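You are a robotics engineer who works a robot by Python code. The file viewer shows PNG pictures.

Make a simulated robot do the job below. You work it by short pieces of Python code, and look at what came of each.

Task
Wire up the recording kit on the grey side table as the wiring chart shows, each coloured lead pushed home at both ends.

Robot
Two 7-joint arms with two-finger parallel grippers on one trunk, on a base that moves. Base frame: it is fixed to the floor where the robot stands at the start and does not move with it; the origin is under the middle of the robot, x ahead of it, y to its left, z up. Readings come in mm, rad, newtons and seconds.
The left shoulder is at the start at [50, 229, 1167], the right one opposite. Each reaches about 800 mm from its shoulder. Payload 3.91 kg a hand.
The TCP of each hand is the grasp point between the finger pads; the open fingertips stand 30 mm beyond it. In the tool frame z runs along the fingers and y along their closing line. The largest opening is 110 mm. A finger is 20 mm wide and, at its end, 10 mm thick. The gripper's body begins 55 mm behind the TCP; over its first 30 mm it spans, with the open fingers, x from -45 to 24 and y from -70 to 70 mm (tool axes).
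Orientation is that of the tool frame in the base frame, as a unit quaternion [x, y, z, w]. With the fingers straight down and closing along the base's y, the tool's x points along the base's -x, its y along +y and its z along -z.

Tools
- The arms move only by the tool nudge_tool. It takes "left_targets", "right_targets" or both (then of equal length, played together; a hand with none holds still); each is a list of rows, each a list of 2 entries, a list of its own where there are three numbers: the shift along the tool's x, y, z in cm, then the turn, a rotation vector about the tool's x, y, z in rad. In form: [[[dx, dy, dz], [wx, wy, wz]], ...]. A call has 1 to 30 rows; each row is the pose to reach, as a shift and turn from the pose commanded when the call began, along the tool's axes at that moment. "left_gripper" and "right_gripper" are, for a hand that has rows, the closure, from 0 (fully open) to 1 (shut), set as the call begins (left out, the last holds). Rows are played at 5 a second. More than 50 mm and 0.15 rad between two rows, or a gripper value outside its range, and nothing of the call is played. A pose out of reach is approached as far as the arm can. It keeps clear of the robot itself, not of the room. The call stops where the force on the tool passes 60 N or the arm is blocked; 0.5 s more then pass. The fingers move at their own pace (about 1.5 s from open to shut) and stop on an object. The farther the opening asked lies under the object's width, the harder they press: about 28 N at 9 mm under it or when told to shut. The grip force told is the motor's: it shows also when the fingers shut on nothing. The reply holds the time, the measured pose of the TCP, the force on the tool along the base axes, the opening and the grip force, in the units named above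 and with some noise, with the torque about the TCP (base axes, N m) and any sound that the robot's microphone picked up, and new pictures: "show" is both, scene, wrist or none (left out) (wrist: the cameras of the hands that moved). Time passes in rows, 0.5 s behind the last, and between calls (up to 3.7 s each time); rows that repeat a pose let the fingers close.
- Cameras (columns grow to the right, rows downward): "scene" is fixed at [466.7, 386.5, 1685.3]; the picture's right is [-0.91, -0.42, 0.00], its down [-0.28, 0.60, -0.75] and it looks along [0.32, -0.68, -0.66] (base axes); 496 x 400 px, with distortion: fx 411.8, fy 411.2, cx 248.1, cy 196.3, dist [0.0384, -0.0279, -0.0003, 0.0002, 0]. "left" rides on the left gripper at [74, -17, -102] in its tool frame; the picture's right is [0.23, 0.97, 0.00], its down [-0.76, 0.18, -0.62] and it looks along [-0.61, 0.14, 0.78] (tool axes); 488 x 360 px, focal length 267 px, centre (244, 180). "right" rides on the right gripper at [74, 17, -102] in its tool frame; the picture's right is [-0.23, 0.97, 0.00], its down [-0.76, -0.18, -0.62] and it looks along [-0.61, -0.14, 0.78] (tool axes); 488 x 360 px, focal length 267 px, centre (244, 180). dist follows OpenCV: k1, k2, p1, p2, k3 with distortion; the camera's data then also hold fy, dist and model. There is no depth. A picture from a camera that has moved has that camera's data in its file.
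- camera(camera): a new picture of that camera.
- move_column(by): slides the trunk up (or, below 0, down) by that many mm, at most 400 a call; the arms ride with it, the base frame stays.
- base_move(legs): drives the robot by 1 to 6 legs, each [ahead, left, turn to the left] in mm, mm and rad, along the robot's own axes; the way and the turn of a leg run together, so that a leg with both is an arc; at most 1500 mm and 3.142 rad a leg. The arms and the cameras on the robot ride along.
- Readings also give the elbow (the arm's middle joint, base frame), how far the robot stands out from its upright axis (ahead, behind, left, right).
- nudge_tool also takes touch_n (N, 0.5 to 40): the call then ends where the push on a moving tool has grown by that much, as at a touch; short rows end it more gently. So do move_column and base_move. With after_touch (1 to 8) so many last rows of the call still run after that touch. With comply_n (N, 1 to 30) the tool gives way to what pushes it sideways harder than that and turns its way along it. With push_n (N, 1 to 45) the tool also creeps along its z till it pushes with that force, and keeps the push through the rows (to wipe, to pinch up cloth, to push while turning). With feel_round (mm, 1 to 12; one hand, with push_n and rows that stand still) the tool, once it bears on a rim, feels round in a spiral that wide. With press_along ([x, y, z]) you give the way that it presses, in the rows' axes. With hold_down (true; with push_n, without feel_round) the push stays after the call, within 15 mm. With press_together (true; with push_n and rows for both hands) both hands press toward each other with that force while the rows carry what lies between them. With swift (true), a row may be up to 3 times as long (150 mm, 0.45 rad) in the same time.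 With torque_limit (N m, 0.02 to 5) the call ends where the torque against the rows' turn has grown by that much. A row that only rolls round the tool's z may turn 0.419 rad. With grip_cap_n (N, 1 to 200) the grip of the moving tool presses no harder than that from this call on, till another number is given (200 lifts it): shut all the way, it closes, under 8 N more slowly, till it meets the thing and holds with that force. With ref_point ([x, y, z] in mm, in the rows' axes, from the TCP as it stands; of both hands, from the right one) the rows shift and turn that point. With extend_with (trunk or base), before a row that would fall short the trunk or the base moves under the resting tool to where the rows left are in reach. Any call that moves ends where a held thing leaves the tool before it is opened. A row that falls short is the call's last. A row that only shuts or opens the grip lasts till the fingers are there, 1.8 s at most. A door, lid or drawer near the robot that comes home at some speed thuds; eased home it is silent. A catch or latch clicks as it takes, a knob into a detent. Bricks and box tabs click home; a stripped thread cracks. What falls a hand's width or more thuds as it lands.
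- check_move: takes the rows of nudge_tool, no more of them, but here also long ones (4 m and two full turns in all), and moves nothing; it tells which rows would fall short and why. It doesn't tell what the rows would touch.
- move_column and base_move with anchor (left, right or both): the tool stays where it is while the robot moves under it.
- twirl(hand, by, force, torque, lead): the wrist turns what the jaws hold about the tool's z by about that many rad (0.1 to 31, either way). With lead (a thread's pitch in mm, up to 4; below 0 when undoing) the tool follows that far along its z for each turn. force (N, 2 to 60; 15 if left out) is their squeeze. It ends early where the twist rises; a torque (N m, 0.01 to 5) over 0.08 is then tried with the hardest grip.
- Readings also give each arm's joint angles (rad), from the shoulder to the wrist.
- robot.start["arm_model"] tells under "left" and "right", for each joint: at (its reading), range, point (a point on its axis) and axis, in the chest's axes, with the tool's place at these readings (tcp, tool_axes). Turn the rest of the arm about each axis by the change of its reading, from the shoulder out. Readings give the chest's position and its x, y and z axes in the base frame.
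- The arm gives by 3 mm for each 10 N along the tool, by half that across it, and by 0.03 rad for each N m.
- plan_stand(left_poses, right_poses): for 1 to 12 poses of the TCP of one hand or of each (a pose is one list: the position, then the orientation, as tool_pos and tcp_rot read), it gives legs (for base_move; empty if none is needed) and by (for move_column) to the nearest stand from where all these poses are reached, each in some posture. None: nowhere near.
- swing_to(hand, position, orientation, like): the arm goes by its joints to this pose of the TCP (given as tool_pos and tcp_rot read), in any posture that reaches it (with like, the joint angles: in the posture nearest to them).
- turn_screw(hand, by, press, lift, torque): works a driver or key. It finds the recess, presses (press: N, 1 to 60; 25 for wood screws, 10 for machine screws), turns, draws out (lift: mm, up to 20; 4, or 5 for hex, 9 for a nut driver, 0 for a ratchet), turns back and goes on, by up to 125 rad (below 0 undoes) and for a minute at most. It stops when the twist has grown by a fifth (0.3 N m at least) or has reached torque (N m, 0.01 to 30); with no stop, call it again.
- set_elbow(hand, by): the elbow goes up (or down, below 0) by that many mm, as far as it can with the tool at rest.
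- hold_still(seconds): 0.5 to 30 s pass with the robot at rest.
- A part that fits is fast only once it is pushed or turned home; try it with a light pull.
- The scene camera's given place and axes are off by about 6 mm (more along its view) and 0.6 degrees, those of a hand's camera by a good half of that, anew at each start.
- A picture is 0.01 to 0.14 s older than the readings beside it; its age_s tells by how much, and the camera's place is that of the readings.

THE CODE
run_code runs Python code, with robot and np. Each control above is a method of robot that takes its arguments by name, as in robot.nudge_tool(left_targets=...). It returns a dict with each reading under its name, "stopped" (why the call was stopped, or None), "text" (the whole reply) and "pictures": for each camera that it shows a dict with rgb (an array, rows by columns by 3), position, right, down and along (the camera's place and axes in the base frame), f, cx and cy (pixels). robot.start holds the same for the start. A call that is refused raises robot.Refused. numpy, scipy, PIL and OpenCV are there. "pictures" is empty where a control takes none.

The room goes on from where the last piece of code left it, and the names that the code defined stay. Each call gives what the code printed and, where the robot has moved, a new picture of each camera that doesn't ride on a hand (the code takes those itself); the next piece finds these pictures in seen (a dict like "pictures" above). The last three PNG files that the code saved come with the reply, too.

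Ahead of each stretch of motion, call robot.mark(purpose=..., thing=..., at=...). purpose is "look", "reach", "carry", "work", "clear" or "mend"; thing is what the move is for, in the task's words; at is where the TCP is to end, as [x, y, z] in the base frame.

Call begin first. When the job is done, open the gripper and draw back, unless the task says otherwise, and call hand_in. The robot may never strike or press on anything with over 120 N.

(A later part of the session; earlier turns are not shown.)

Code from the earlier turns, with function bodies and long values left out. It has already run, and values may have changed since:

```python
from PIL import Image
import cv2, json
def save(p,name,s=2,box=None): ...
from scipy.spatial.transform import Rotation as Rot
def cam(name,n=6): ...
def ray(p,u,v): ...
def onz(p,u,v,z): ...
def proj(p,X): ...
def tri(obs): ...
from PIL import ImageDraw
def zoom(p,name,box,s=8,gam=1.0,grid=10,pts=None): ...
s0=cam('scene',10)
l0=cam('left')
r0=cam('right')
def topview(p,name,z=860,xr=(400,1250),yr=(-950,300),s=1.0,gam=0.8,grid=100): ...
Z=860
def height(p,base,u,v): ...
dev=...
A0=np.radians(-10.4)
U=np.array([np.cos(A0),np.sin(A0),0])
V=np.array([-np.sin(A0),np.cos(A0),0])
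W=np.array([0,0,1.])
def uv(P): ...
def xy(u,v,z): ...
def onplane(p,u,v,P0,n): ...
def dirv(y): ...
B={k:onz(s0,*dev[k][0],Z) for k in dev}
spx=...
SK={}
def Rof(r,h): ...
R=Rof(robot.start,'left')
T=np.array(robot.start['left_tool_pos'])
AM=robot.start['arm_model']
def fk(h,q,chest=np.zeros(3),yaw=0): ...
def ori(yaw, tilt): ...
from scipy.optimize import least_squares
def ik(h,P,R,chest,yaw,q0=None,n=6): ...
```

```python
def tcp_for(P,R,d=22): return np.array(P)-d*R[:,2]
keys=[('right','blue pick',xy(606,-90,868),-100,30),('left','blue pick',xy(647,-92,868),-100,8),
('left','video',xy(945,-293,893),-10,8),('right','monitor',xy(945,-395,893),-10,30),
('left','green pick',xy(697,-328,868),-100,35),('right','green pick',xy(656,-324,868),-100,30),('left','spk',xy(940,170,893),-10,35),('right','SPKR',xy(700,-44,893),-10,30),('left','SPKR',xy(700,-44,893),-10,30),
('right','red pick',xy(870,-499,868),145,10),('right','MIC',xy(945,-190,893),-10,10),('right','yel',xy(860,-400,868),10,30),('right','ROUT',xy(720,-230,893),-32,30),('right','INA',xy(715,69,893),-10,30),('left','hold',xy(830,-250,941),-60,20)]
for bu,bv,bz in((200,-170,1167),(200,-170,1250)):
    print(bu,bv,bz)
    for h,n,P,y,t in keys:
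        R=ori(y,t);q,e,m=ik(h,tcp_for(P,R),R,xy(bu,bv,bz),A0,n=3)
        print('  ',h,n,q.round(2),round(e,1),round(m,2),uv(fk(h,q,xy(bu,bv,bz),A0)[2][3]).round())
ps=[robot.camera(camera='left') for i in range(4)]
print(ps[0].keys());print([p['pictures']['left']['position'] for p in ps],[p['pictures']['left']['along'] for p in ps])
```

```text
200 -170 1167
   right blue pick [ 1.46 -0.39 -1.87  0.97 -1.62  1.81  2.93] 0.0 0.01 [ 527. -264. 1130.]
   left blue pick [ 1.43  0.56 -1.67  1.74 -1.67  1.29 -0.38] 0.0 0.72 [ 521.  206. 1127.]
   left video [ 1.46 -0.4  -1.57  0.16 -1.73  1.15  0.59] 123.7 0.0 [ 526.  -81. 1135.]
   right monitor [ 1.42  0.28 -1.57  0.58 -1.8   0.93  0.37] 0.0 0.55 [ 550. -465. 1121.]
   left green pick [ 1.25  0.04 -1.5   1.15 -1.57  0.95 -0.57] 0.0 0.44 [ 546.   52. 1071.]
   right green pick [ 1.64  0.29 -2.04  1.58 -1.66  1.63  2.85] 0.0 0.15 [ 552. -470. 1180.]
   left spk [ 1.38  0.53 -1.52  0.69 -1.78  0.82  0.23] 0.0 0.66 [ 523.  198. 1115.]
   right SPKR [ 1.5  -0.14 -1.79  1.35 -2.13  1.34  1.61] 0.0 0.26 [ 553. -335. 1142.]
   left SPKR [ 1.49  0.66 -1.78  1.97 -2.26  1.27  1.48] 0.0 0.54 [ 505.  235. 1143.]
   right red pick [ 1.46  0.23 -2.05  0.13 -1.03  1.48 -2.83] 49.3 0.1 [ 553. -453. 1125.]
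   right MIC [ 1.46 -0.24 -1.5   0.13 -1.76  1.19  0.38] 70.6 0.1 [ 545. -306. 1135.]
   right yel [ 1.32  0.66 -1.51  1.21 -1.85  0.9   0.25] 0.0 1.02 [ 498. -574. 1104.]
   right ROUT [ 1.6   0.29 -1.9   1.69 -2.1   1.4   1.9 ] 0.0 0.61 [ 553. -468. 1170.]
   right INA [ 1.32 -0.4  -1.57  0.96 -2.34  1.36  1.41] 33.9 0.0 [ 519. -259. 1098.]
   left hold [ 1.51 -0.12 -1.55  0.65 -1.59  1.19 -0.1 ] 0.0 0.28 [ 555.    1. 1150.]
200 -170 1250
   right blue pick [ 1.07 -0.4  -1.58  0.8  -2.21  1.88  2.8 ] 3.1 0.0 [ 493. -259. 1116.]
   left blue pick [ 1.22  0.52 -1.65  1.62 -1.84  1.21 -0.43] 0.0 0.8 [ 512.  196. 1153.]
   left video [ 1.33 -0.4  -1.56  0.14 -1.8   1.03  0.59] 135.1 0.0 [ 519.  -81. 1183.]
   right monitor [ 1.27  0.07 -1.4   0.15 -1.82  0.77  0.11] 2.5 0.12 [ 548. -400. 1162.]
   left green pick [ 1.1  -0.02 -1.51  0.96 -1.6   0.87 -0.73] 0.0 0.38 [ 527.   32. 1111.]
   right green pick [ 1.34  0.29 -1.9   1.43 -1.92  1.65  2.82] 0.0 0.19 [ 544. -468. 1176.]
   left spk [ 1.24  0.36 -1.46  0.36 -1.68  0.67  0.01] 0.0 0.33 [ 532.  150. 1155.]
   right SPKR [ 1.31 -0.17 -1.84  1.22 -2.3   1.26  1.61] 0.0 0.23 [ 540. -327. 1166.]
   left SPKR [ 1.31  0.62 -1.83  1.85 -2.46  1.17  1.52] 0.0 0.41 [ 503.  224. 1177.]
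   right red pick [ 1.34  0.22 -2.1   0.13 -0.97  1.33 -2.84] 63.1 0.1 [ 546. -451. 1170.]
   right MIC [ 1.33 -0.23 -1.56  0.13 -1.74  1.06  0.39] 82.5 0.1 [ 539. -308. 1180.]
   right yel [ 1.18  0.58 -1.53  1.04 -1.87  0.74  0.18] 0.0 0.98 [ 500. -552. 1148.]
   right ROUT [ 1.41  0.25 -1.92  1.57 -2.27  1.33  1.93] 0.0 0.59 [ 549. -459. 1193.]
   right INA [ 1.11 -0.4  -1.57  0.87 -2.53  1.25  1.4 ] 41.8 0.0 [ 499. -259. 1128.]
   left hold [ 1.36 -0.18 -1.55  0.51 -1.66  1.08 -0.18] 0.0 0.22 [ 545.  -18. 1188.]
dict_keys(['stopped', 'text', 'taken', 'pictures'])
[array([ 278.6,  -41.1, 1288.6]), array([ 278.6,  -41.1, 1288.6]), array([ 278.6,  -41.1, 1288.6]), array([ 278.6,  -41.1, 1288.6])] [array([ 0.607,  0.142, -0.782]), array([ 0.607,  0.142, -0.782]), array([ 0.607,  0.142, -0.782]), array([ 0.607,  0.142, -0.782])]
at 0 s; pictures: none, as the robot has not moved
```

```python
print('legs',uv(onz(r0,181,62,0)),uv(onz(r0,377,57,0)),uv(onz(l0,264,76,0)))
ST={'r':robot.start}
PICS={}
def snap(h,name,n=6):
    p=cam(h,n);r=ST['r']
    if h!='scene': p['T']=np.array(r[h+'_tool_pos']);p['R']=Rof(r,h)
    p['hand']=h;PICS[name]=p;return p
for nm,p,h in (('l0',l0,'left'),('r0',r0,'right')):
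    p['T']=np.array(robot.start[h+'_tool_pos']);p['R']=Rof(robot.start,h);p['hand']=h;PICS[nm]=p
s0['hand']='scene';PICS['s0']=s0
robot.mark(purpose='reach',thing='blue lead',at=[435,-435,1128])
r=robot.base_move(legs=[[200,0,-0.182]]);ST['r']=r;print(r['text'])
l1=snap('left','l1');r1=snap('right','r1')
zoom(l1,'a.png',(0,0,488,300),3,0.8,20);zoom(r1,'b.png',(0,0,488,300),3,0.8,20)
```

```text
legs [ 602.456 -595.865    0.   ] [622.389 252.05    0.   ] [610.034 257.214   0.   ]
t: 1.9
left_tool_pos: [545.2, -106.3, 1188.1]
left_tcp_rot: [0.091, 0.996, 0.001, 0.0]
left_force: [-0.2, 0.8, 0.0]
left_ft_torque: [0.02, 0.01, -0.01]
left_opening: 110.2
left_grip_force: 0.0
left_joint angles: [1.984, 0.176, -1.344, 1.634, -1.131, 1.824, -1.58]
left_elbow: [578.5, 182.3, 1295.3]
right_tool_pos: [438.2, -438.9, 1128.5]
right_tcp_rot: [0.091, 0.996, -0.001, 0.0]
right_force: [-0.1, 0.1, -0.4]
right_ft_torque: [-0.01, 0.02, -0.01]
right_opening: 110.0
right_grip_force: 0.1
right_joint angles: [-0.105, 1.731, 0.569, 2.133, -1.176, 1.866, -2.466]
right_elbow: [177.9, -557.3, 1222.8]
trunk travel left (down, up): [-386.0, 117.0]
robot x, y, heading: [203.9, -19.1, -0.179]
stands out: [406.0, 295.0, 321.0, 600.0]
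chest position: [202.9, -17.2, 1166.4]
chest axes: [[0.9835, -0.1811, -0.0004], [0.1811, 0.9835, 0.0], [0.0004, -0.0001, 1.0]]
at 2 s; pictures: scene, a.png, b.png
```

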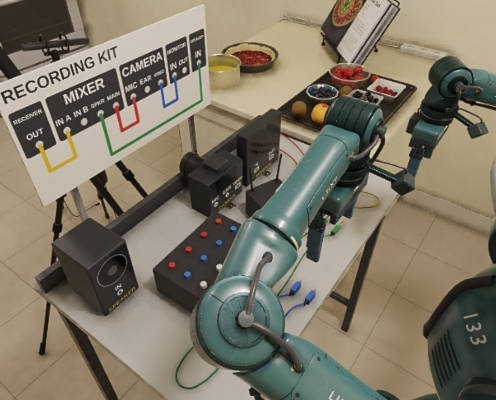

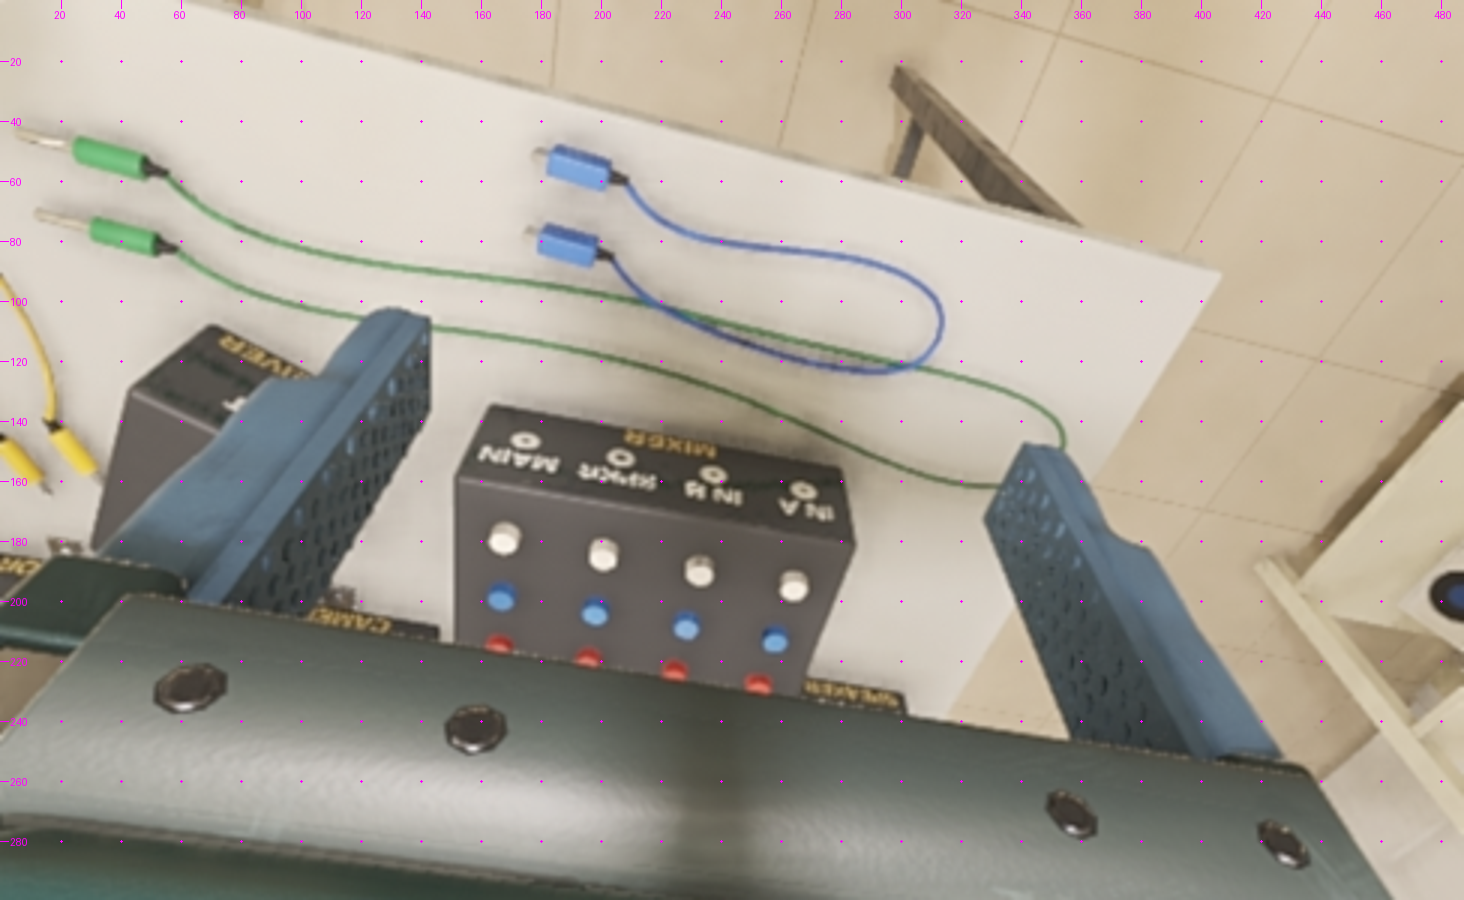

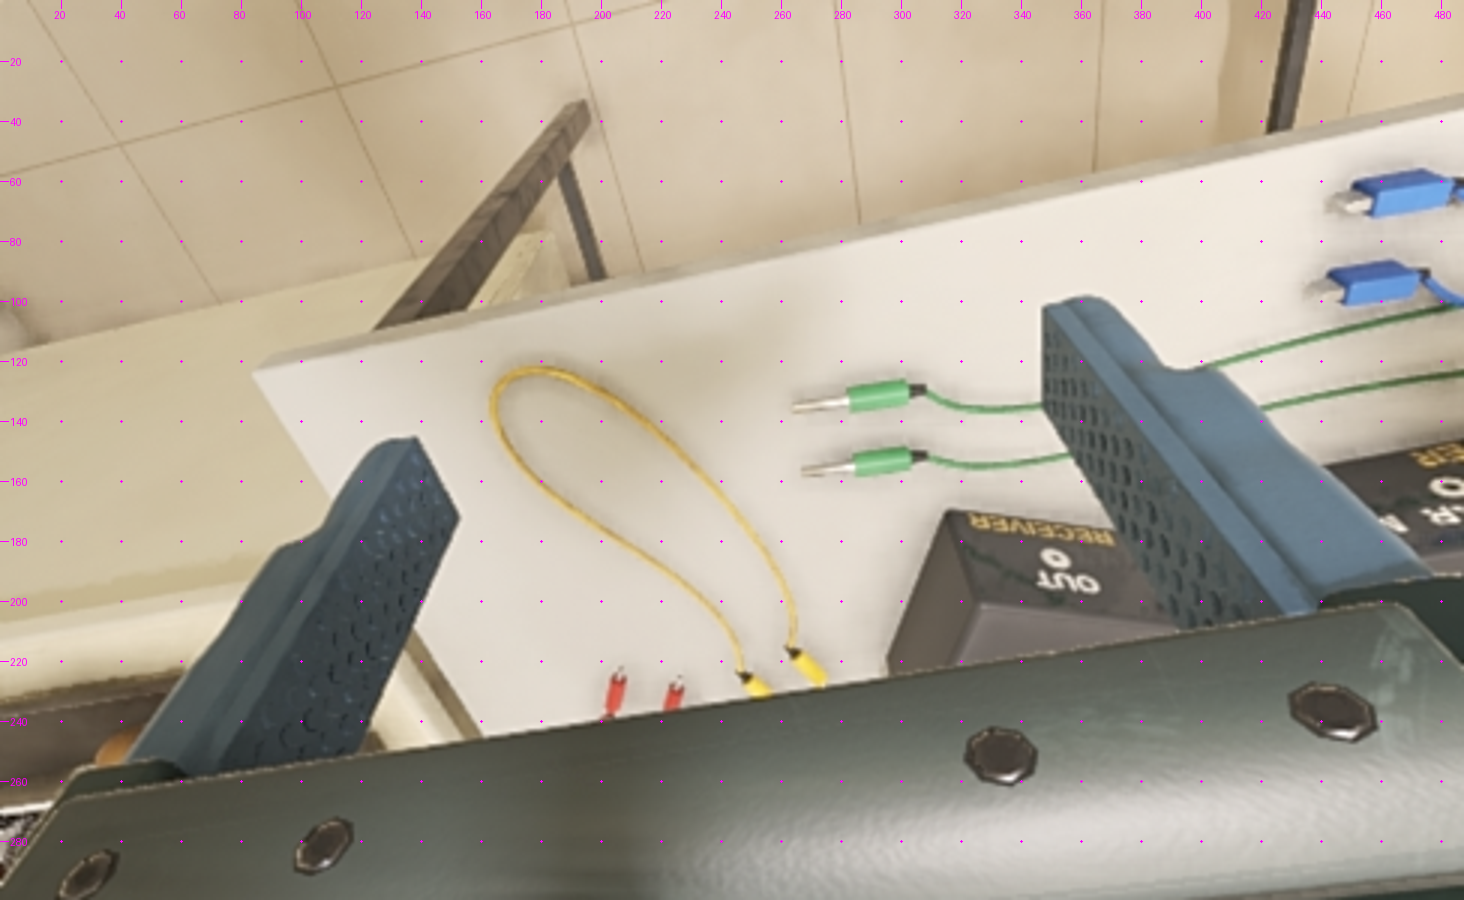

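```python
s1=snap('scene','s1')
def multi(name,items,s=8,gam=0.8,grid=10):
    ims=[]
    for it in items:
        zoom(it[0],'/tmp/_z.bmp',it[1],s,gam,grid,it[2] if len(it)>2 else None);ims.append(Image.open('/tmp/_z.bmp').copy())
    Wd=1500;x=y=0;hh=0;pos=[]
    for im in ims:
        if x+im.width>Wd and x>0:x=0;y+=hh+4;hh=0
        pos.append((x,y));x+=im.width+4;hh=max(hh,im.height)
    o=Image.new('RGB',(max(p[0]+i.width for p,i in zip(pos,ims)),y+hh))
    for im,p in zip(ims,pos):o.paste(im,p)
    o.save(name)
zoom(s1,'a.png',(280,40,496,280),5,0.6,20)
multi('b.png',[(l1,(165,40,225,100)),(l1,(0,35,70,95)),(r1,(430,45,488,110)),(r1,(255,115,315,170)),(l1,(0,100,90,190)),(r1,(195,205,285,245))],10)
multi('c.png',[(l1,(140,125,310,240)),(r1,(290,140,488,220))],7)
```

```text
at 2 s; pictures: a.png, c.png
```

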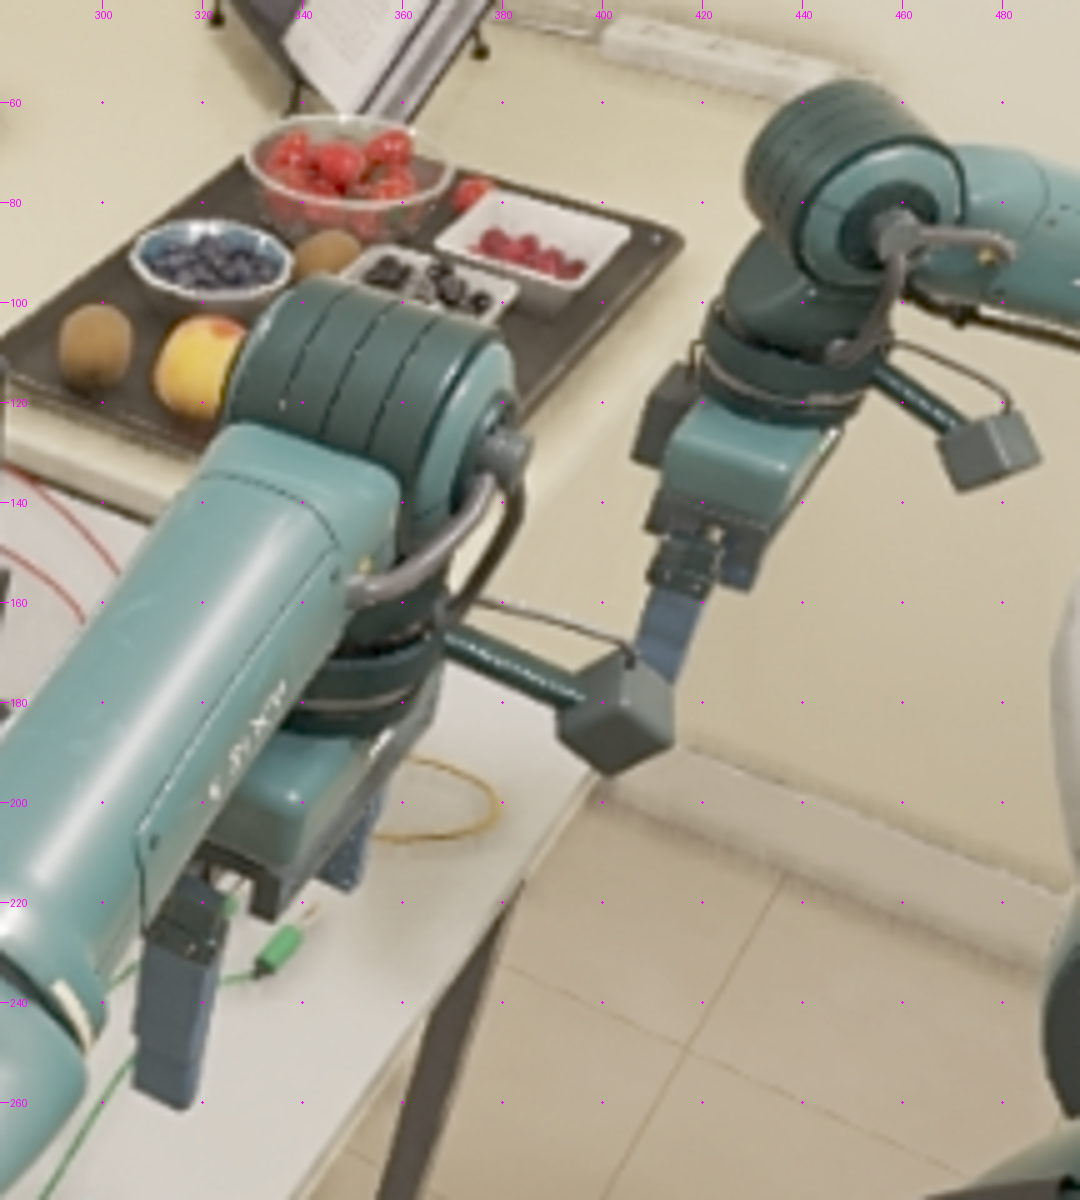

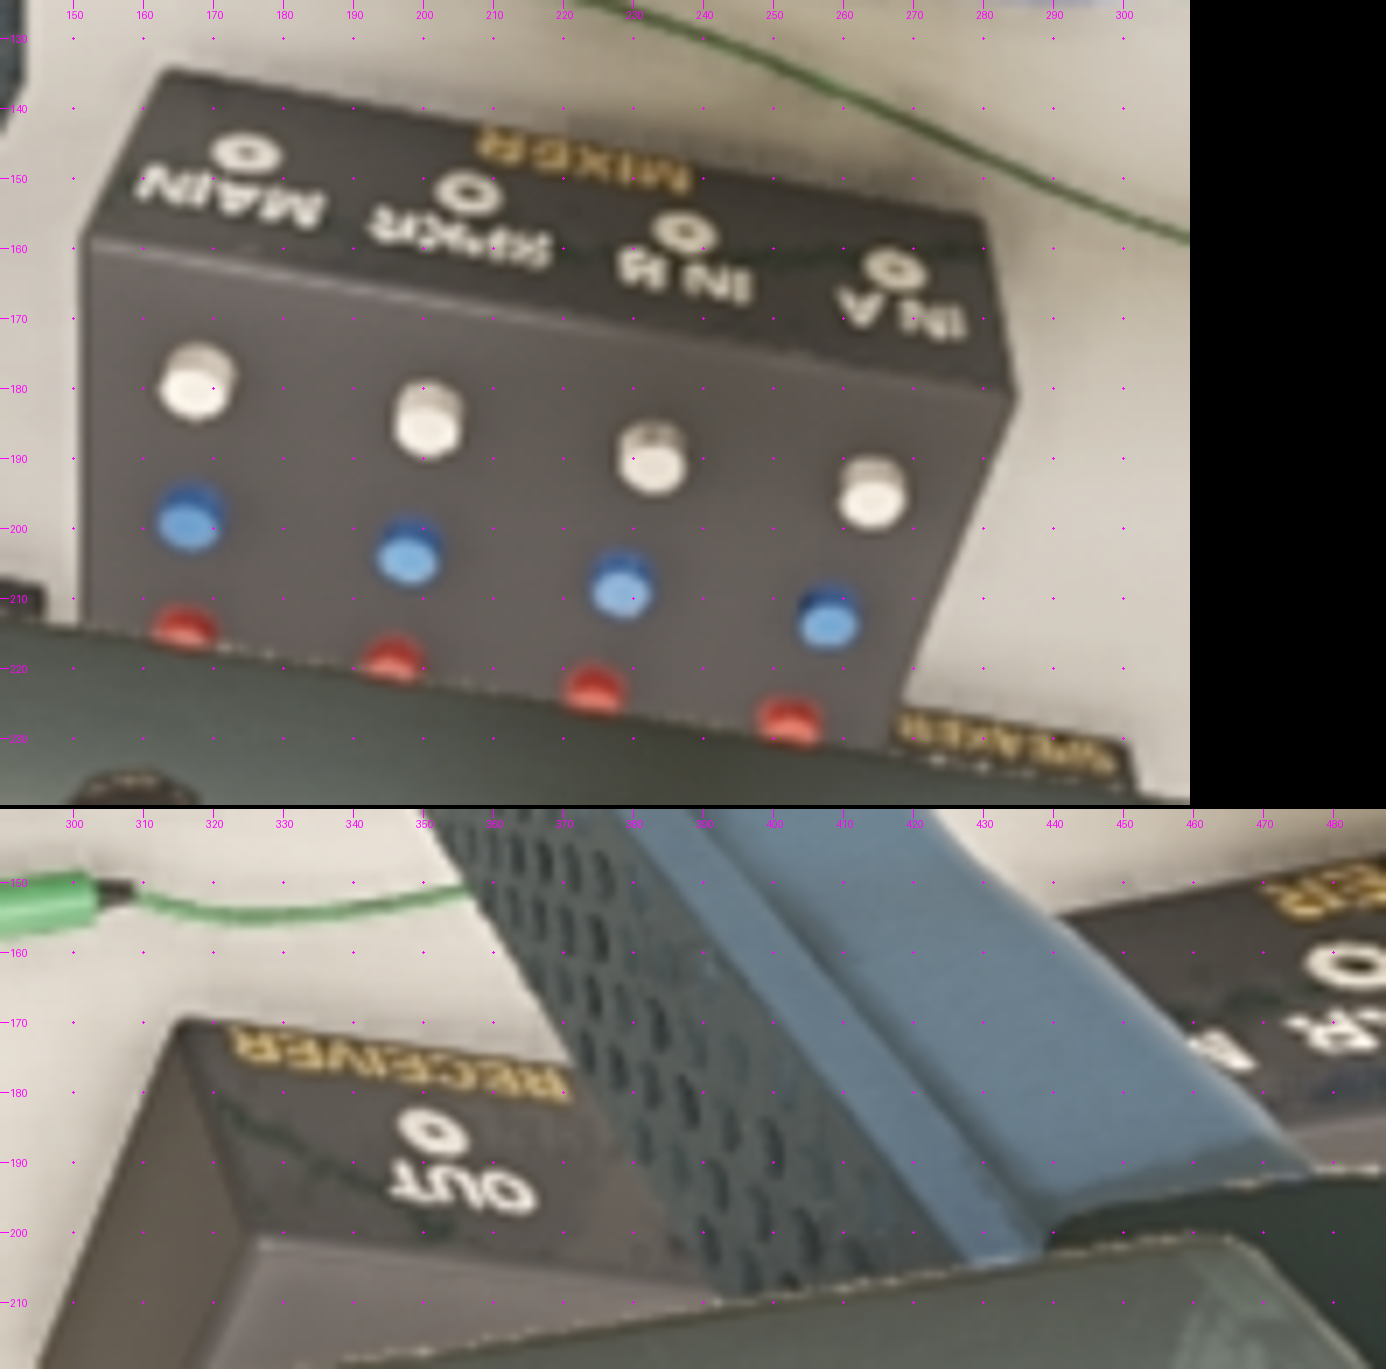

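View /workdir/runs/start0/b.png

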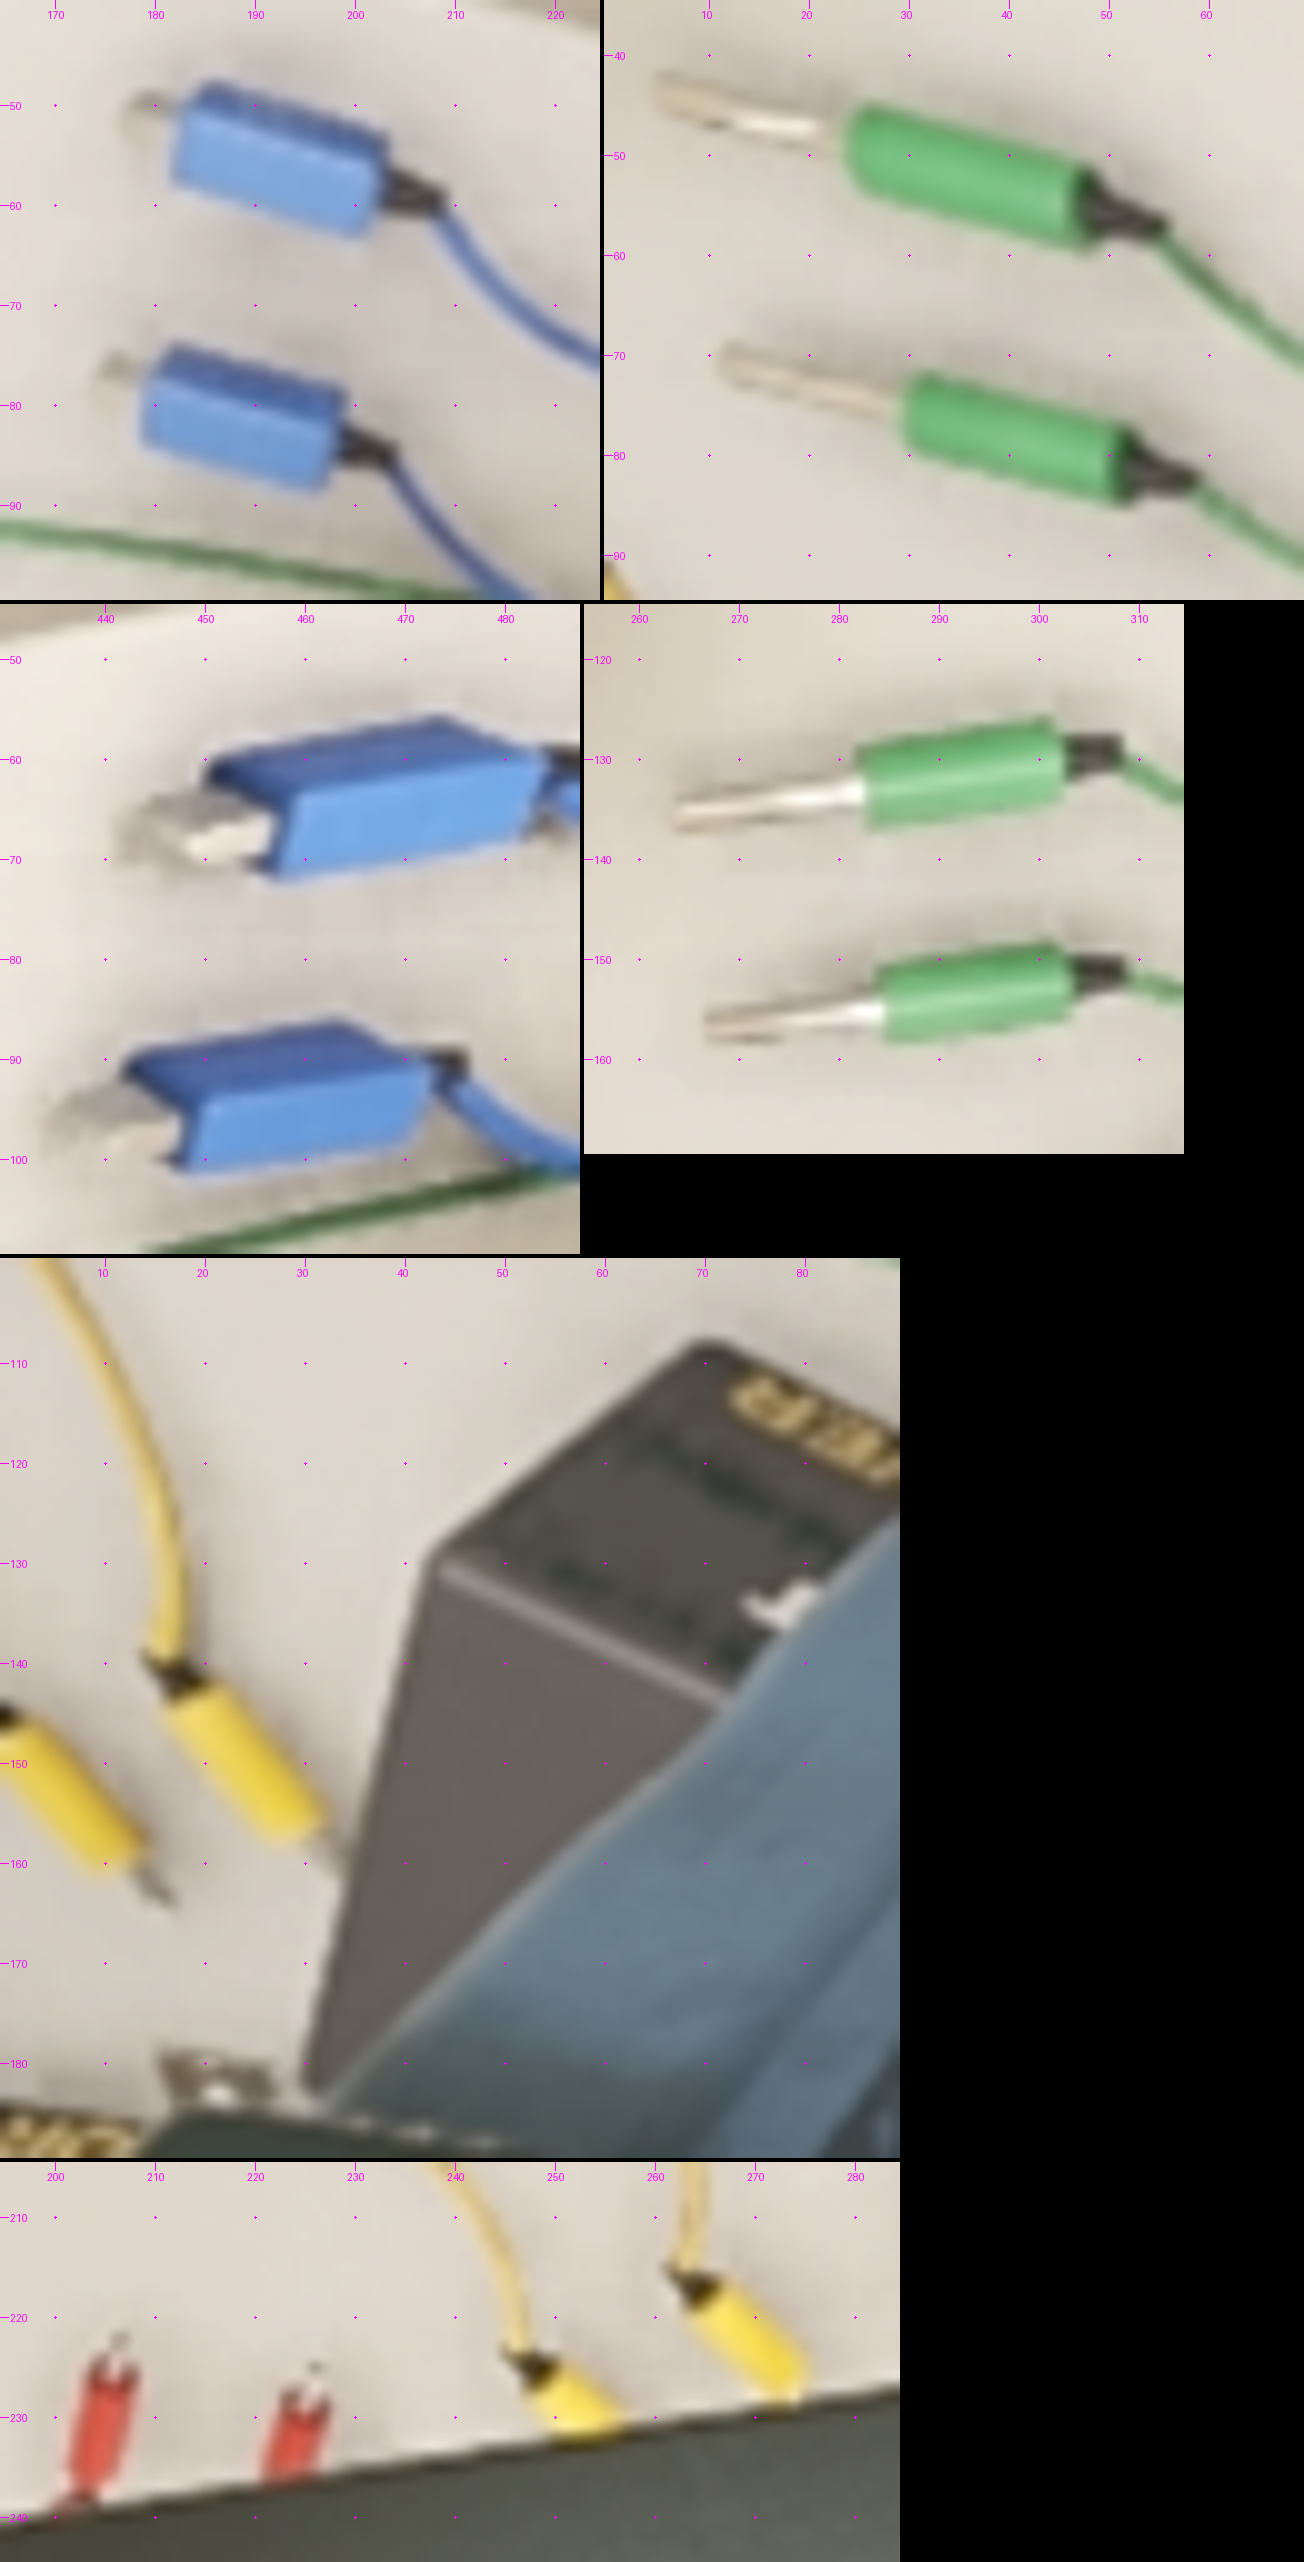

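```python
OBS={}  # point -> {pic:(u,v,sigma)}
def add(pic,sig=0.4,**k):
    for n,q in k.items(): OBS.setdefault(n,{})[pic]=(q[0],q[1],sig)
def chroma(a,c):
    a=a.astype(float);R,G,B_=a[...,0],a[...,1],a[...,2];s=R+G+B_+30
    return {'b':(B_-R)/s+.04,'g':(G-R)/s+.015,'r':(R-G)/s-.015,'y':(G-B_)/s-.03}[c]
def blob(p,u,v,c,k=4,th=0.08,rad=30):
    S=4;a=cv2.resize(p['rgb'],None,fx=S,fy=S,interpolation=cv2.INTER_CUBIC)
    m=(chroma(a,c)>th).astype(np.uint8)
    m=cv2.morphologyEx(m,cv2.MORPH_OPEN,cv2.getStructuringElement(cv2.MORPH_ELLIPSE,(int(k*S)|1,)*2))
    n,l,st,ce=cv2.connectedComponentsWithStats(m);ce=(ce+.5)/S-.5
    i=1+np.argmin(np.linalg.norm(ce[1:]-[u,v],axis=1));return ce[i]
for pic,d in dict(s0=dict(g1=(335.5,229),g2=(322.7,222.2),b1=(310,296),b2=(295.3,287),y1=(288.5,180.3),r1=(299.5,170.3),r2=(309.7,166.7)),
  r0=dict(g1=(250.7,203.7),g2=(250.2,218.6)),l1=dict(g1=(36,52),g2=(41,78),b1=(192,55),b2=(188,81),y2=(24,150),y1=(6,153)),r1=dict(g1=(292,131),g2=(293,153),b1=(467,64),b2=(457,94),y2=(270,222),r2=(205,231))).items():
    for n,q in d.items():
        c=blob(PICS[pic],*q,n[0],k=3);print(pic,n,c-q)
        add(pic,0.6,**{n:c if np.linalg.norm(c-q)<1.5 else q})
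add('s0',0.3,**{k:v[1:] for k,v in spx.items()})
add('l1',0.3,MAIN=(174.7,146.3),SPKR=(206.4,152),INB=(237.2,157.6),INA=(267.3,163),w4=(167.4,181),w3=(200.5,186.3),w2=(232.7,191.4),w1=(264,196.4),k4=(166.3,199.8),k3=(197.7,204.7),k2=(228.1,209.4),k1=(257.8,213.8))
add('s0',0.3,w4=(247.9,235.5),w3=(233.9,250.2),w2=(219,266.2),w1=(202.8,283.4),k4=(232.6,227.8),k3=(218.4,241.8),k2=(203.2,257.1),k1=(186.8,273.6),n4=(217.9,220.2),n3=(203.4,233.7),n2=(188,248.5),n1=(171.4,264.3))
add('r1',0.4,ROUT=(351.3,185.6),SPKR=(483,161.8));add('l0',0.4,MAIN=(113.3,205.7))
add('s0',0.7,tc=(404,183),mfl=(208.7,323.3),mtl=(206.7,302),mtr=(265.3,238),mfr=(265,259.5),rfr=(302.3,224.2),rtr=(305,203),sfl=(105.2,315.3),scm=(266,173),scc=(231,205.2))
add('l1',0.7,mfl=(280,155.5),mtl=(284.8,181),mtr=(151,158.7),mfr=(163,134),rfr=(70,107.3),rtr=(42,129.5),sfl=(301,230.3),tl=(407,90.5),scm=(21.3,183))
add('r1',0.7,rfr=(315,169),rtr=(325.5,201),tc=(83.5,123.5));add('r0',0.7,tc=(73.5,172.8));add('l0',0.7,mfl=(204.7,218.7),rfr=(23.5,161.3),tl=(303,189))
HOBS=[] # (hand,u,v,tool point,sigma)
MOUNT={}
for h,nm in (('left','l0'),('right','r0')):
    p=PICS[nm];MOUNT[h]=(p['R'].T@(p['position']-p['T']),p['R'].T@np.stack([p['right'],p['down'],p['along']],1));print(MOUNT[h])
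CAL={h:np.zeros(6) for h in ('left','right','scene')};PN={};PT={}
def corr(p,c=None,n=None):
    c=CAL[p['hand']] if c is None else c
    M=np.stack([p['right'],p['down'],p['along']],1);o=p['position']+M@c[:3];M=M@Rot.from_rotvec(c[3:]).as_matrix()
    if n is not None and 'T' in p:
        Q=Rot.from_rotvec(n[3:]).as_matrix();o=p['T']+n[:3]+Q@(o-p['T']);M=Q@M
    q=dict(p);q.update(position=o,right=M[:,0],down=M[:,1],along=M[:,2]);return q
def C(name): return corr(PICS[name],None,PN.get(name))
def toolcam(h,c=None):
    o,M=MOUNT[h];return corr(dict(hand=h,position=o,right=M[:,0],down=M[:,1],along=M[:,2],f=266.9,cx=244.,cy=180.),c)
def fproj(p,X):
    X=np.atleast_2d(X)-p['position'];z=X@p['along'];x=X@p['right']/z;y=X@p['down']/z
    if 'dist' in p:
        d=p['dist'];r2=x*x+y*y;k=1+d[0]*r2+d[1]*r2*r2;x,y=x*k+2*d[2]*x*y+d[3]*(r2+2*x*x),y*k+d[2]*(r2+2*y*y)+2*d[3]*x*y
    return np.stack([x*p['f']+p['cx'],y*p.get('fy',p['f'])+p['cy']],1)
EXTRA=[]
def BA(show=True):
    pts=[n for n in OBS if len(OBS[n])>1];pics=sorted({k for n in pts for k in OBS[n]});hp=[k for k in pics if 'T' in PICS[k]];hs=['left','right','scene']
    x0=np.concatenate([CAL[h] for h in hs]+[PN.get(k,np.zeros(6)) for k in hp]+[tri([(C(k),o[0],o[1]) for k,o in OBS[n].items()])[0] for n in pts])
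    per={k:([i for i,n in enumerate(pts) if k in OBS[n]],np.array([OBS[n][k] for n in pts if k in OBS[n]])) for k in pics}
    def un(x): return dict(zip(hs,x[:18].reshape(3,6))),dict(zip(hp,x[18:18+6*len(hp)].reshape(-1,6))),x[18+6*len(hp):].reshape(-1,3)
    def f(x):
        c,n,X=un(x);o=[]
        for k in pics:
            i,a=per[k];o.append(((fproj(corr(PICS[k],c[PICS[k]['hand']],n.get(k)),X[i])-a[:,:2])/a[:,2:]).ravel())
        for h in hs:o.append(c[h]/([5,5,9,.009,.009,.009] if h=='scene' else [2.5,2.5,4,.005,.005,.005]))
        for k in hp:o.append(n[k]/[.45,.45,.45,.0018,.0018,.0018])
        P=dict(zip(pts,X))
        for e in EXTRA:o.append(np.atleast_1d(e(P,c)))
        return np.concatenate(o)
    s=least_squares(f,x0,loss='soft_l1',f_scale=2,x_scale='jac');c,n,X=un(s.x)
    sd=np.sqrt(np.diag(np.linalg.inv(s.jac.T@s.jac)));cs,_,Xs=un(sd)
    CAL.update(c);PN.update(n);PT.update(zip(pts,X))
    print('rms',np.sqrt(np.mean(s.fun**2)).round(2))
    for h in hs:print(h,c[h][:3].round(1),(c[h][3:]*1000).round(1),'+-',cs[h][:3].round(1),(cs[h][3:]*1000).round(1))
    for nme,x,e in zip(pts,X,Xs):
        bad={k:(fproj(C(k),x)[0]-o[:2]).round(1) for k,o in OBS[nme].items() if np.linalg.norm(fproj(C(k),x)[0]-o[:2])>2.7*o[2]}
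        if show is True or nme in show or bad:print(nme,uv(x).round(1),e.round(1),bad if bad else '')
BA()
```

```text
s0 g1 [0.021 0.234]
s0 g2 [-0.104  0.288]
s0 b1 [-0.177  0.368]
s0 b2 [-0.033  0.322]
s0 y1 [0.201 0.466]
s0 r1 [-0.19   0.119]
s0 r2 [0.069 0.018]
r0 g1 [0.909 0.331]
r0 g2 [0.363 0.332]
l1 g1 [0.085 0.18 ]
l1 g2 [-0.111  0.363]
l1 b1 [0.617 0.641]
l1 b2 [0.96  0.548]
l1 y2 [ 0.006 -0.353]
l1 y1 [0.258 0.27 ]
r1 g1 [0.8   0.363]
r1 g2 [1.051 0.221]
r1 b1 [ 2.132 -0.198]
r1 b2 [5.167 0.353]
r1 y2 [-0.759  0.062]
r1 r2 [-0.423  0.444]
(array([  73.568,  -17.149, -100.919]), array([[ 0.229, -0.76 , -0.608],
       [ 0.973,  0.177,  0.145],
       [-0.003, -0.625,  0.781]]))
(array([  72.193,   17.293, -103.379]), array([[-0.227, -0.763, -0.605],
       [ 0.974, -0.178, -0.141],
       [-0.   , -0.621,  0.784]]))
rms 0.34
left [ 0.4  0.4 -3.9] [-3.3 -4.3  1.4] +- [2.1 2.1 3.2] [4.1 4.1 3.2]
right [0.5 0.7 3.6] [-0.2  1.4 -3.1] +- [2.2 2.1 3.2] [4.1 3.9 3.5]
scene [0.8 1.9 8. ] [-16.2  -1.1  -3.3] +- [4.1 3.9 6. ] [4.2 4.1 4.6]
g1 [ 647.4 -305.9  861. ] [3.  2.4 4.3] 
g2 [ 687.9 -308.5  860.7] [3.2 2.5 4.4] 
b1 [598.7 -75.4 863.6] [2.9 2.5 4.1] 
b2 [639.  -77.3 863.1] [3.1 2.5 4.2] 
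y1 [ 860.7 -412.5  856.1] [5.8 8.2 8.6] 
r2 [ 842.2 -511.9  857.1] [4.8 4.4 5.9] 
y2 [ 842.7 -374.9  857.9] [4.4 3.3 5.2] 
INA [746.4  81.8 889. ] [3.6 3.  4.2] 
INB [747.2  25.1 889.1] [3.6 2.8 4.2] 
SPKR [747.1 -30.9 890.7] [3.5 2.6 4.1] 
MAIN [748.6 -87.4 889.1] [3.4 2.6 4.2] 
ROUT [ 751.2 -226.   890.8] [3.4 2.4 4.1] 
w4 [782.3 -85.8 945.2] [3.6 2.6 4. ] 
w3 [782.4 -30.2 943.9] [3.6 2.6 4. ] 
w2 [781.9  25.9 943.2] [3.6 2.7 3.9] 
w1 [781.4  82.3 942.5] [3.7 2.9 3.9] 
k4 [828.8 -86.1 943. ] [3.9 2.7 4.1] 
k3 [828.2 -29.8 943. ] [3.9 2.7 4.1] 
k2 [827.7  26.4 942.6] [3.9 2.8 4. ] 
k1 [826.9  82.9 942.2] [4. 3. 4.] 
tc [ 568.9 -621.1  848. ] [3.2 5.  6.3] 
mfl [748.2 110.2 852.6] [4.  3.3 4.9] 
mtl [747.  110.  934.4] [3.9 3.2 4.5] 
mtr [ 752.9 -116.7  930.1] [4.1 3.2 5.5] 
mfr [ 751.2 -116.3  849.8] [4.3 3.5 6.6] 
rfr [ 733.5 -275.7  853.1] [3.5 2.7 4.6] 
rtr [ 733.8 -276.8  933.6] [3.3 2.5 4.1] 
sfl [951.4 230.3 850.8] [5.7 4.1 5.7] 
scm [ 946.  -413.6  846.5] [7.  8.7 8.9] 
tl [576.6 277.5 851.1] [4.1 4.4 5.8]
at 2 s; pictures: none, as the robot has not moved
```

```python
for h,sg in (('left',1),('right',-1)):
    a=np.radians(13.15);b=np.radians(38.5)
    rt=np.array([sg*np.sin(a),np.cos(a),0]);al=np.array([-np.sin(b)*np.cos(a),sg*np.sin(b)*np.sin(a),np.cos(b)])
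    MOUNT[h]=(np.array([73.7,-17.2*sg,-102]),np.stack([rt,np.cross(al,rt),al],1))
for k in ('l0','l1','r0','r1'):
    p=PICS[k];o,M=MOUNT[p['hand']];print(k,p['position'],p['R'].T@(p['position']-p['T'])-o,1000*Rot.from_matrix(M.T@p['R'].T@np.stack([p['right'],p['down'],p['along']],1)).as_rotvec())
def rect(p,O,ex,ey,w,h,s=6,gam=0.8,tick=10):
    X,Y=np.meshgrid((np.arange(int(w*s))+.5)/s-w/2,h/2-(np.arange(int(h*s))+.5)/s)
    q=fproj(p,O+X.reshape(-1,1)*ex+Y.reshape(-1,1)*ey).astype('f4')
    a=cv2.remap(p['rgb'],q[:,0].reshape(X.shape),q[:,1].reshape(X.shape),cv2.INTER_CUBIC)
    if tick is None: return a
    im=Image.fromarray((255*(a/255.)**gam).astype(np.uint8));d=ImageDraw.Draw(im)
    for x in np.arange(-(w//2//tick)*tick,w/2,tick):
        for y in np.arange(-(h//2//tick)*tick,h/2,tick):
            a_,b_=(x+w/2)*s-.5,(h/2-y)*s-.5;k=5 if x==0 and y==0 else 1
            d.line([a_-k,b_,a_+k,b_],fill=(255,0,255));d.line([a_,b_-k,a_,b_+k],fill=(255,0,255))
    return im
def sheet(name,ims,Wd=1400):
    x=y=0;hh=0;pos=[]
    for im in ims:
        if x+im.width>Wd and x>0:x=0;y+=hh+4;hh=0
        pos.append((x,y));x+=im.width+4;hh=max(hh,im.height)
    o=Image.new('RGB',(max(p[0]+i.width for p,i in zip(pos,ims)),y+hh))
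    for im,p in zip(ims,pos):o.paste(im,p)
    o.save(name)
Z=852.5;sc=C('s0')
B={k:onz(sc,*dev[k][0],Z) for k in dev}
for k,(b,t,o) in dev.items():
    T=height(sc,B[k],*t);print(k,uv(B[k]).round(),round(T[2]-Z),[uv(onz(sc,*q,T[2]))[:2].round() for q in o])
for k,(d,u,v) in spx.items():
    SK[k]=onz(sc,u,v,889.5); print(k,uv(SK[k]).round(1),uv(onplane(sc,u,v,B[d],U)).round(1))
for b,t in (((251.5,191),(249,166.5)),((276,180.7),(280.6,153.5))):
    P=onz(sc,*b,Z+80.7);print('ant',uv(P),height(sc,P,*t)[2]-Z)
sheet('a.png',[rect(sc,SK[k],-V,W,50,50) for k in ('VID','MIN','MOUT','MIC')]+[rect(C(k),PT['b1']+20*U+8*W,-V,U,70,80) for k in('l1','r1','s0')])
```

```text
l0 [ 278.6  -41.1 1288.6] [-0.132  0.051  1.081] [-2.951  3.156  0.137]
l1 [ 469.2 -108.2 1290. ] [0.716 1.762 0.083] [-0.054 -2.405 -2.187]
r0 [ 233.6 -352.2 1230.8] [-1.507  0.093 -1.379] [1.771 0.115 0.013]
r1 [ 369.3 -408.  1230.1] [-0.36   0.5    0.351] [1.893 3.176 0.235]
mixer [748. 111. 852.] 83 [array([ 749., -111.]), array([ 906., -114.]), array([903., 114.])]
speaker [951. 230. 852.] 167 [array([948., 134.]), array([1065.,  133.]), array([1065.,  229.])]
receiver [ 773. -179.  852.] 81 [array([ 734., -277.]), array([ 851., -324.]), array([ 890., -224.])]
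camera [ 965. -148.  852.] 117 [array([ 959., -303.]), array([1030., -300.]), array([1032., -152.])]
monitor [ 956. -318.  852.] 175 [array([ 955., -498.]), array([ 990., -499.]), array([ 990., -318.])]
INA [746.4  82.  889.5] [748.4  79.8 884.9]
INB [747.3  25.3 889.5] [748.4  23.8 886.9]
SPKR [748.2 -31.5 889.5] [748.4 -31.9 889. ]
MAIN [748.9 -87.5 889.5] [748.4 -86.8 890.5]
SIN [947.8 182.1 889.5] [951.  180.5 885. ]
ROUT [ 752.1 -227.3  889.5] [ 773.2 -267.5  843.3]
MIC [ 955.6 -171.1  889.5] [ 965.1 -181.7  876.2]
EAR [ 954.3 -220.8  889.5] [ 965.1 -234.   874.3]
VID [ 953.7 -271.4  889.5] [ 965.1 -286.3  873.5]
MIN [ 953.  -366.8  889.5] [ 956.3 -371.7  884.8]
MOUT [ 952.3 -448.1  889.5] [ 956.3 -454.6  883.8]
ant [ 876.582 -233.897  933.2  ] 165.6555449278369
ant [ 846.014 -310.161  933.2  ] 175.76860777967772
at 2 s; pictures: a.png
```

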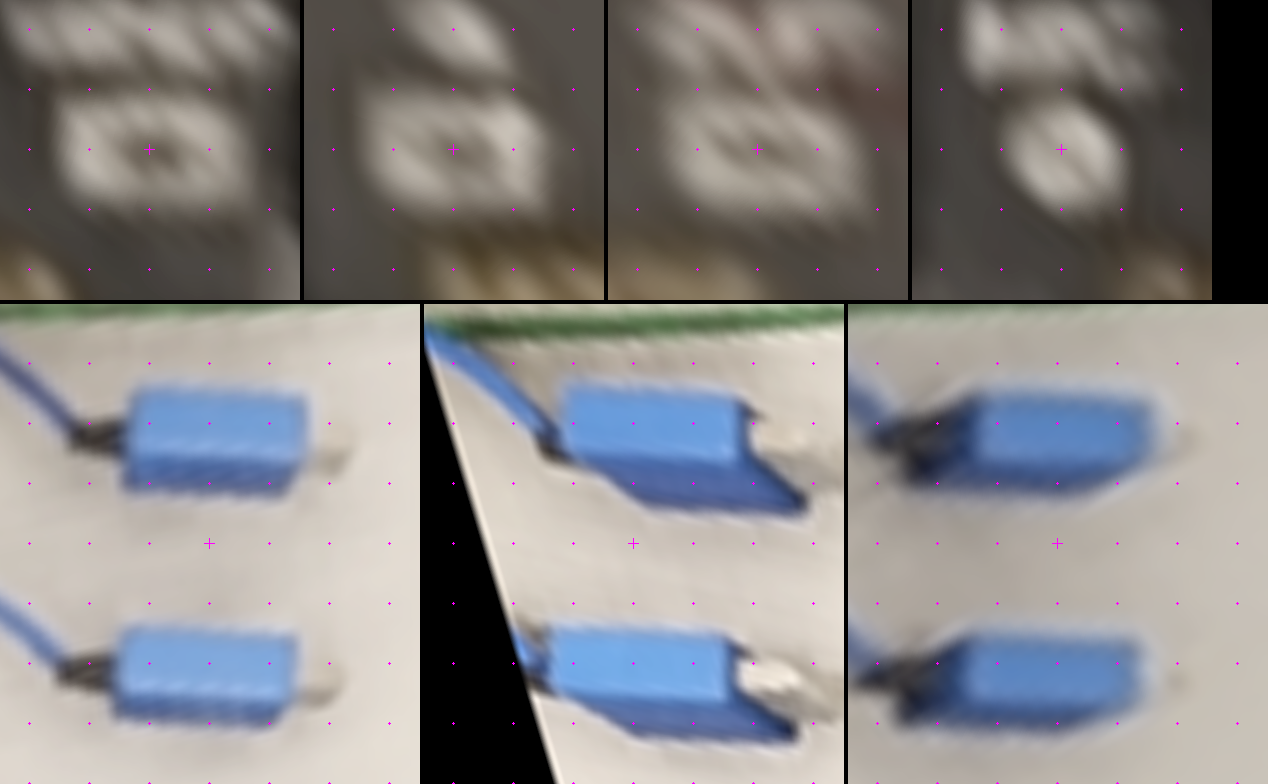

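```python
def orb(yaw,tilt): # camera behind: tool -x toward yaw
    return ori(yaw,tilt)@np.diag([-1,-1,1.])
keys=[('right','blue pick',xy(645,-75,860),orb(-100,3)),('right','blue pick2',xy(610,-75,860),orb(-110,20)),('right','video',xy(935,-271,890),orb(-10,3)),('right','monitor',xy(935,-367,890),orb(-10,20)),
('left','green pick',xy(688,-308,860),ori(-100,35)),('left','spk',xy(930,181,890),ori(-10,35)),('right','SPKR',xy(700,-31,890),orb(-10,20)),
('right','red pick',xy(857,-476,860),ori(145,10)),('right','MIC',xy(935,-171,890),ori(-10,10)),('right','yel',xy(860,-412,860),orb(10,10)),('right','INA',xy(725,82,890),orb(-10,10)),('left','hold',xy(820,-240,935),ori(-60,20))]
for h,n,P,R in keys:
    q,e,m=ik(h,tcp_for(P,R),R,xy(305,-90,1167),A0,n=3);print('  ',h,n,q.round(2),round(e,1),round(m,2))
robot.mark(purpose='reach',thing='blue lead',at=xy(612,-463,1128).tolist())
r=robot.base_move(legs=[[102,-110,0]]);ST['r']=r;print(r['text'])
l2=snap('left','l2');r2=snap('right','r2')
zoom(l2,'a.png',(0,0,488,260),3,0.8,20);zoom(r2,'b.png',(0,0,488,260),3,0.8,20)
```

```text
right blue pick [ 1.53  0.18 -1.84  1.86 -1.68  1.37  0.12] 0.0 0.58
   right blue pick2 [ 0.95  0.02 -1.34  1.55  0.97 -2.01  3.  ] 81.2 0.0
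   right video [ 1.24  0.26 -1.01  0.83  0.99 -1.63  0.43] 0.1 0.37
   right monitor [ 1.08  0.63 -0.96  1.26  0.94 -1.41  0.47] 0.0 0.6
   left green pick [ 1.21 -0.03 -1.59  1.45 -1.87  0.91 -0.09] 0.0 0.37
   left spk [ 1.38  0.84 -1.62  1.54 -2.18  0.95  0.92] 0.0 0.69
   right SPKR [ 1.51  0.08 -1.77  1.83  1.12 -1.46  1.81] 0.0 0.48
   right red pick [ 1.43  0.73 -1.66  0.86 -1.44  1.51 -2.59] 0.0 0.41
   right MIC [ 1.48  0.18 -1.66  0.9  -1.69  1.31  0.74] 0.0 0.58
   right yel [ 1.14  0.88 -1.23  1.4   1.28 -1.36  0.13] 0.0 0.65
   right INA [ 1.44 -0.28 -1.65  1.2   1.3  -1.47  1.5 ] 0.0 0.12
   left hold [ 1.53 -0.08 -1.62  1.18 -1.74  1.19  0.42] 0.0 0.32
t: 3.8
left_tool_pos: [624.1, -231.9, 1187.9]
left_tcp_rot: [0.091, 0.996, 0.001, 0.0]
left_force: [0.1, 0.2, 0.4]
left_ft_torque: [0.01, 0.01, -0.01]
left_opening: 110.2
left_grip_force: 0.1
left_joint angles: [1.984, 0.178, -1.344, 1.634, -1.131, 1.824, -1.58]
left_elbow: [656.1, 56.4, 1295.2]
right_tool_pos: [517.4, -564.6, 1127.4]
right_tcp_rot: [0.092, 0.996, -0.001, 0.0]
right_force: [0.4, -0.1, 0.2]
right_ft_torque: [0.02, -0.05, 0.01]
right_opening: 110.0
right_grip_force: 0.1
right_joint angles: [-0.105, 1.731, 0.569, 2.133, -1.176, 1.866, -2.466]
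right_elbow: [259.2, -680.8, 1223.5]
trunk travel left (down, up): [-386.0, 117.0]
robot x, y, heading: [281.9, -144.8, -0.182]
stands out: [405.0, 295.0, 321.0, 600.0]
chest position: [282.5, -144.2, 1166.1]
chest axes: [[0.9834, -0.1814, -0.0003], [0.1814, 0.9834, 0.0003], [0.0002, -0.0003, 1.0]]
at 4 s; pictures: scene, a.png, b.png
```

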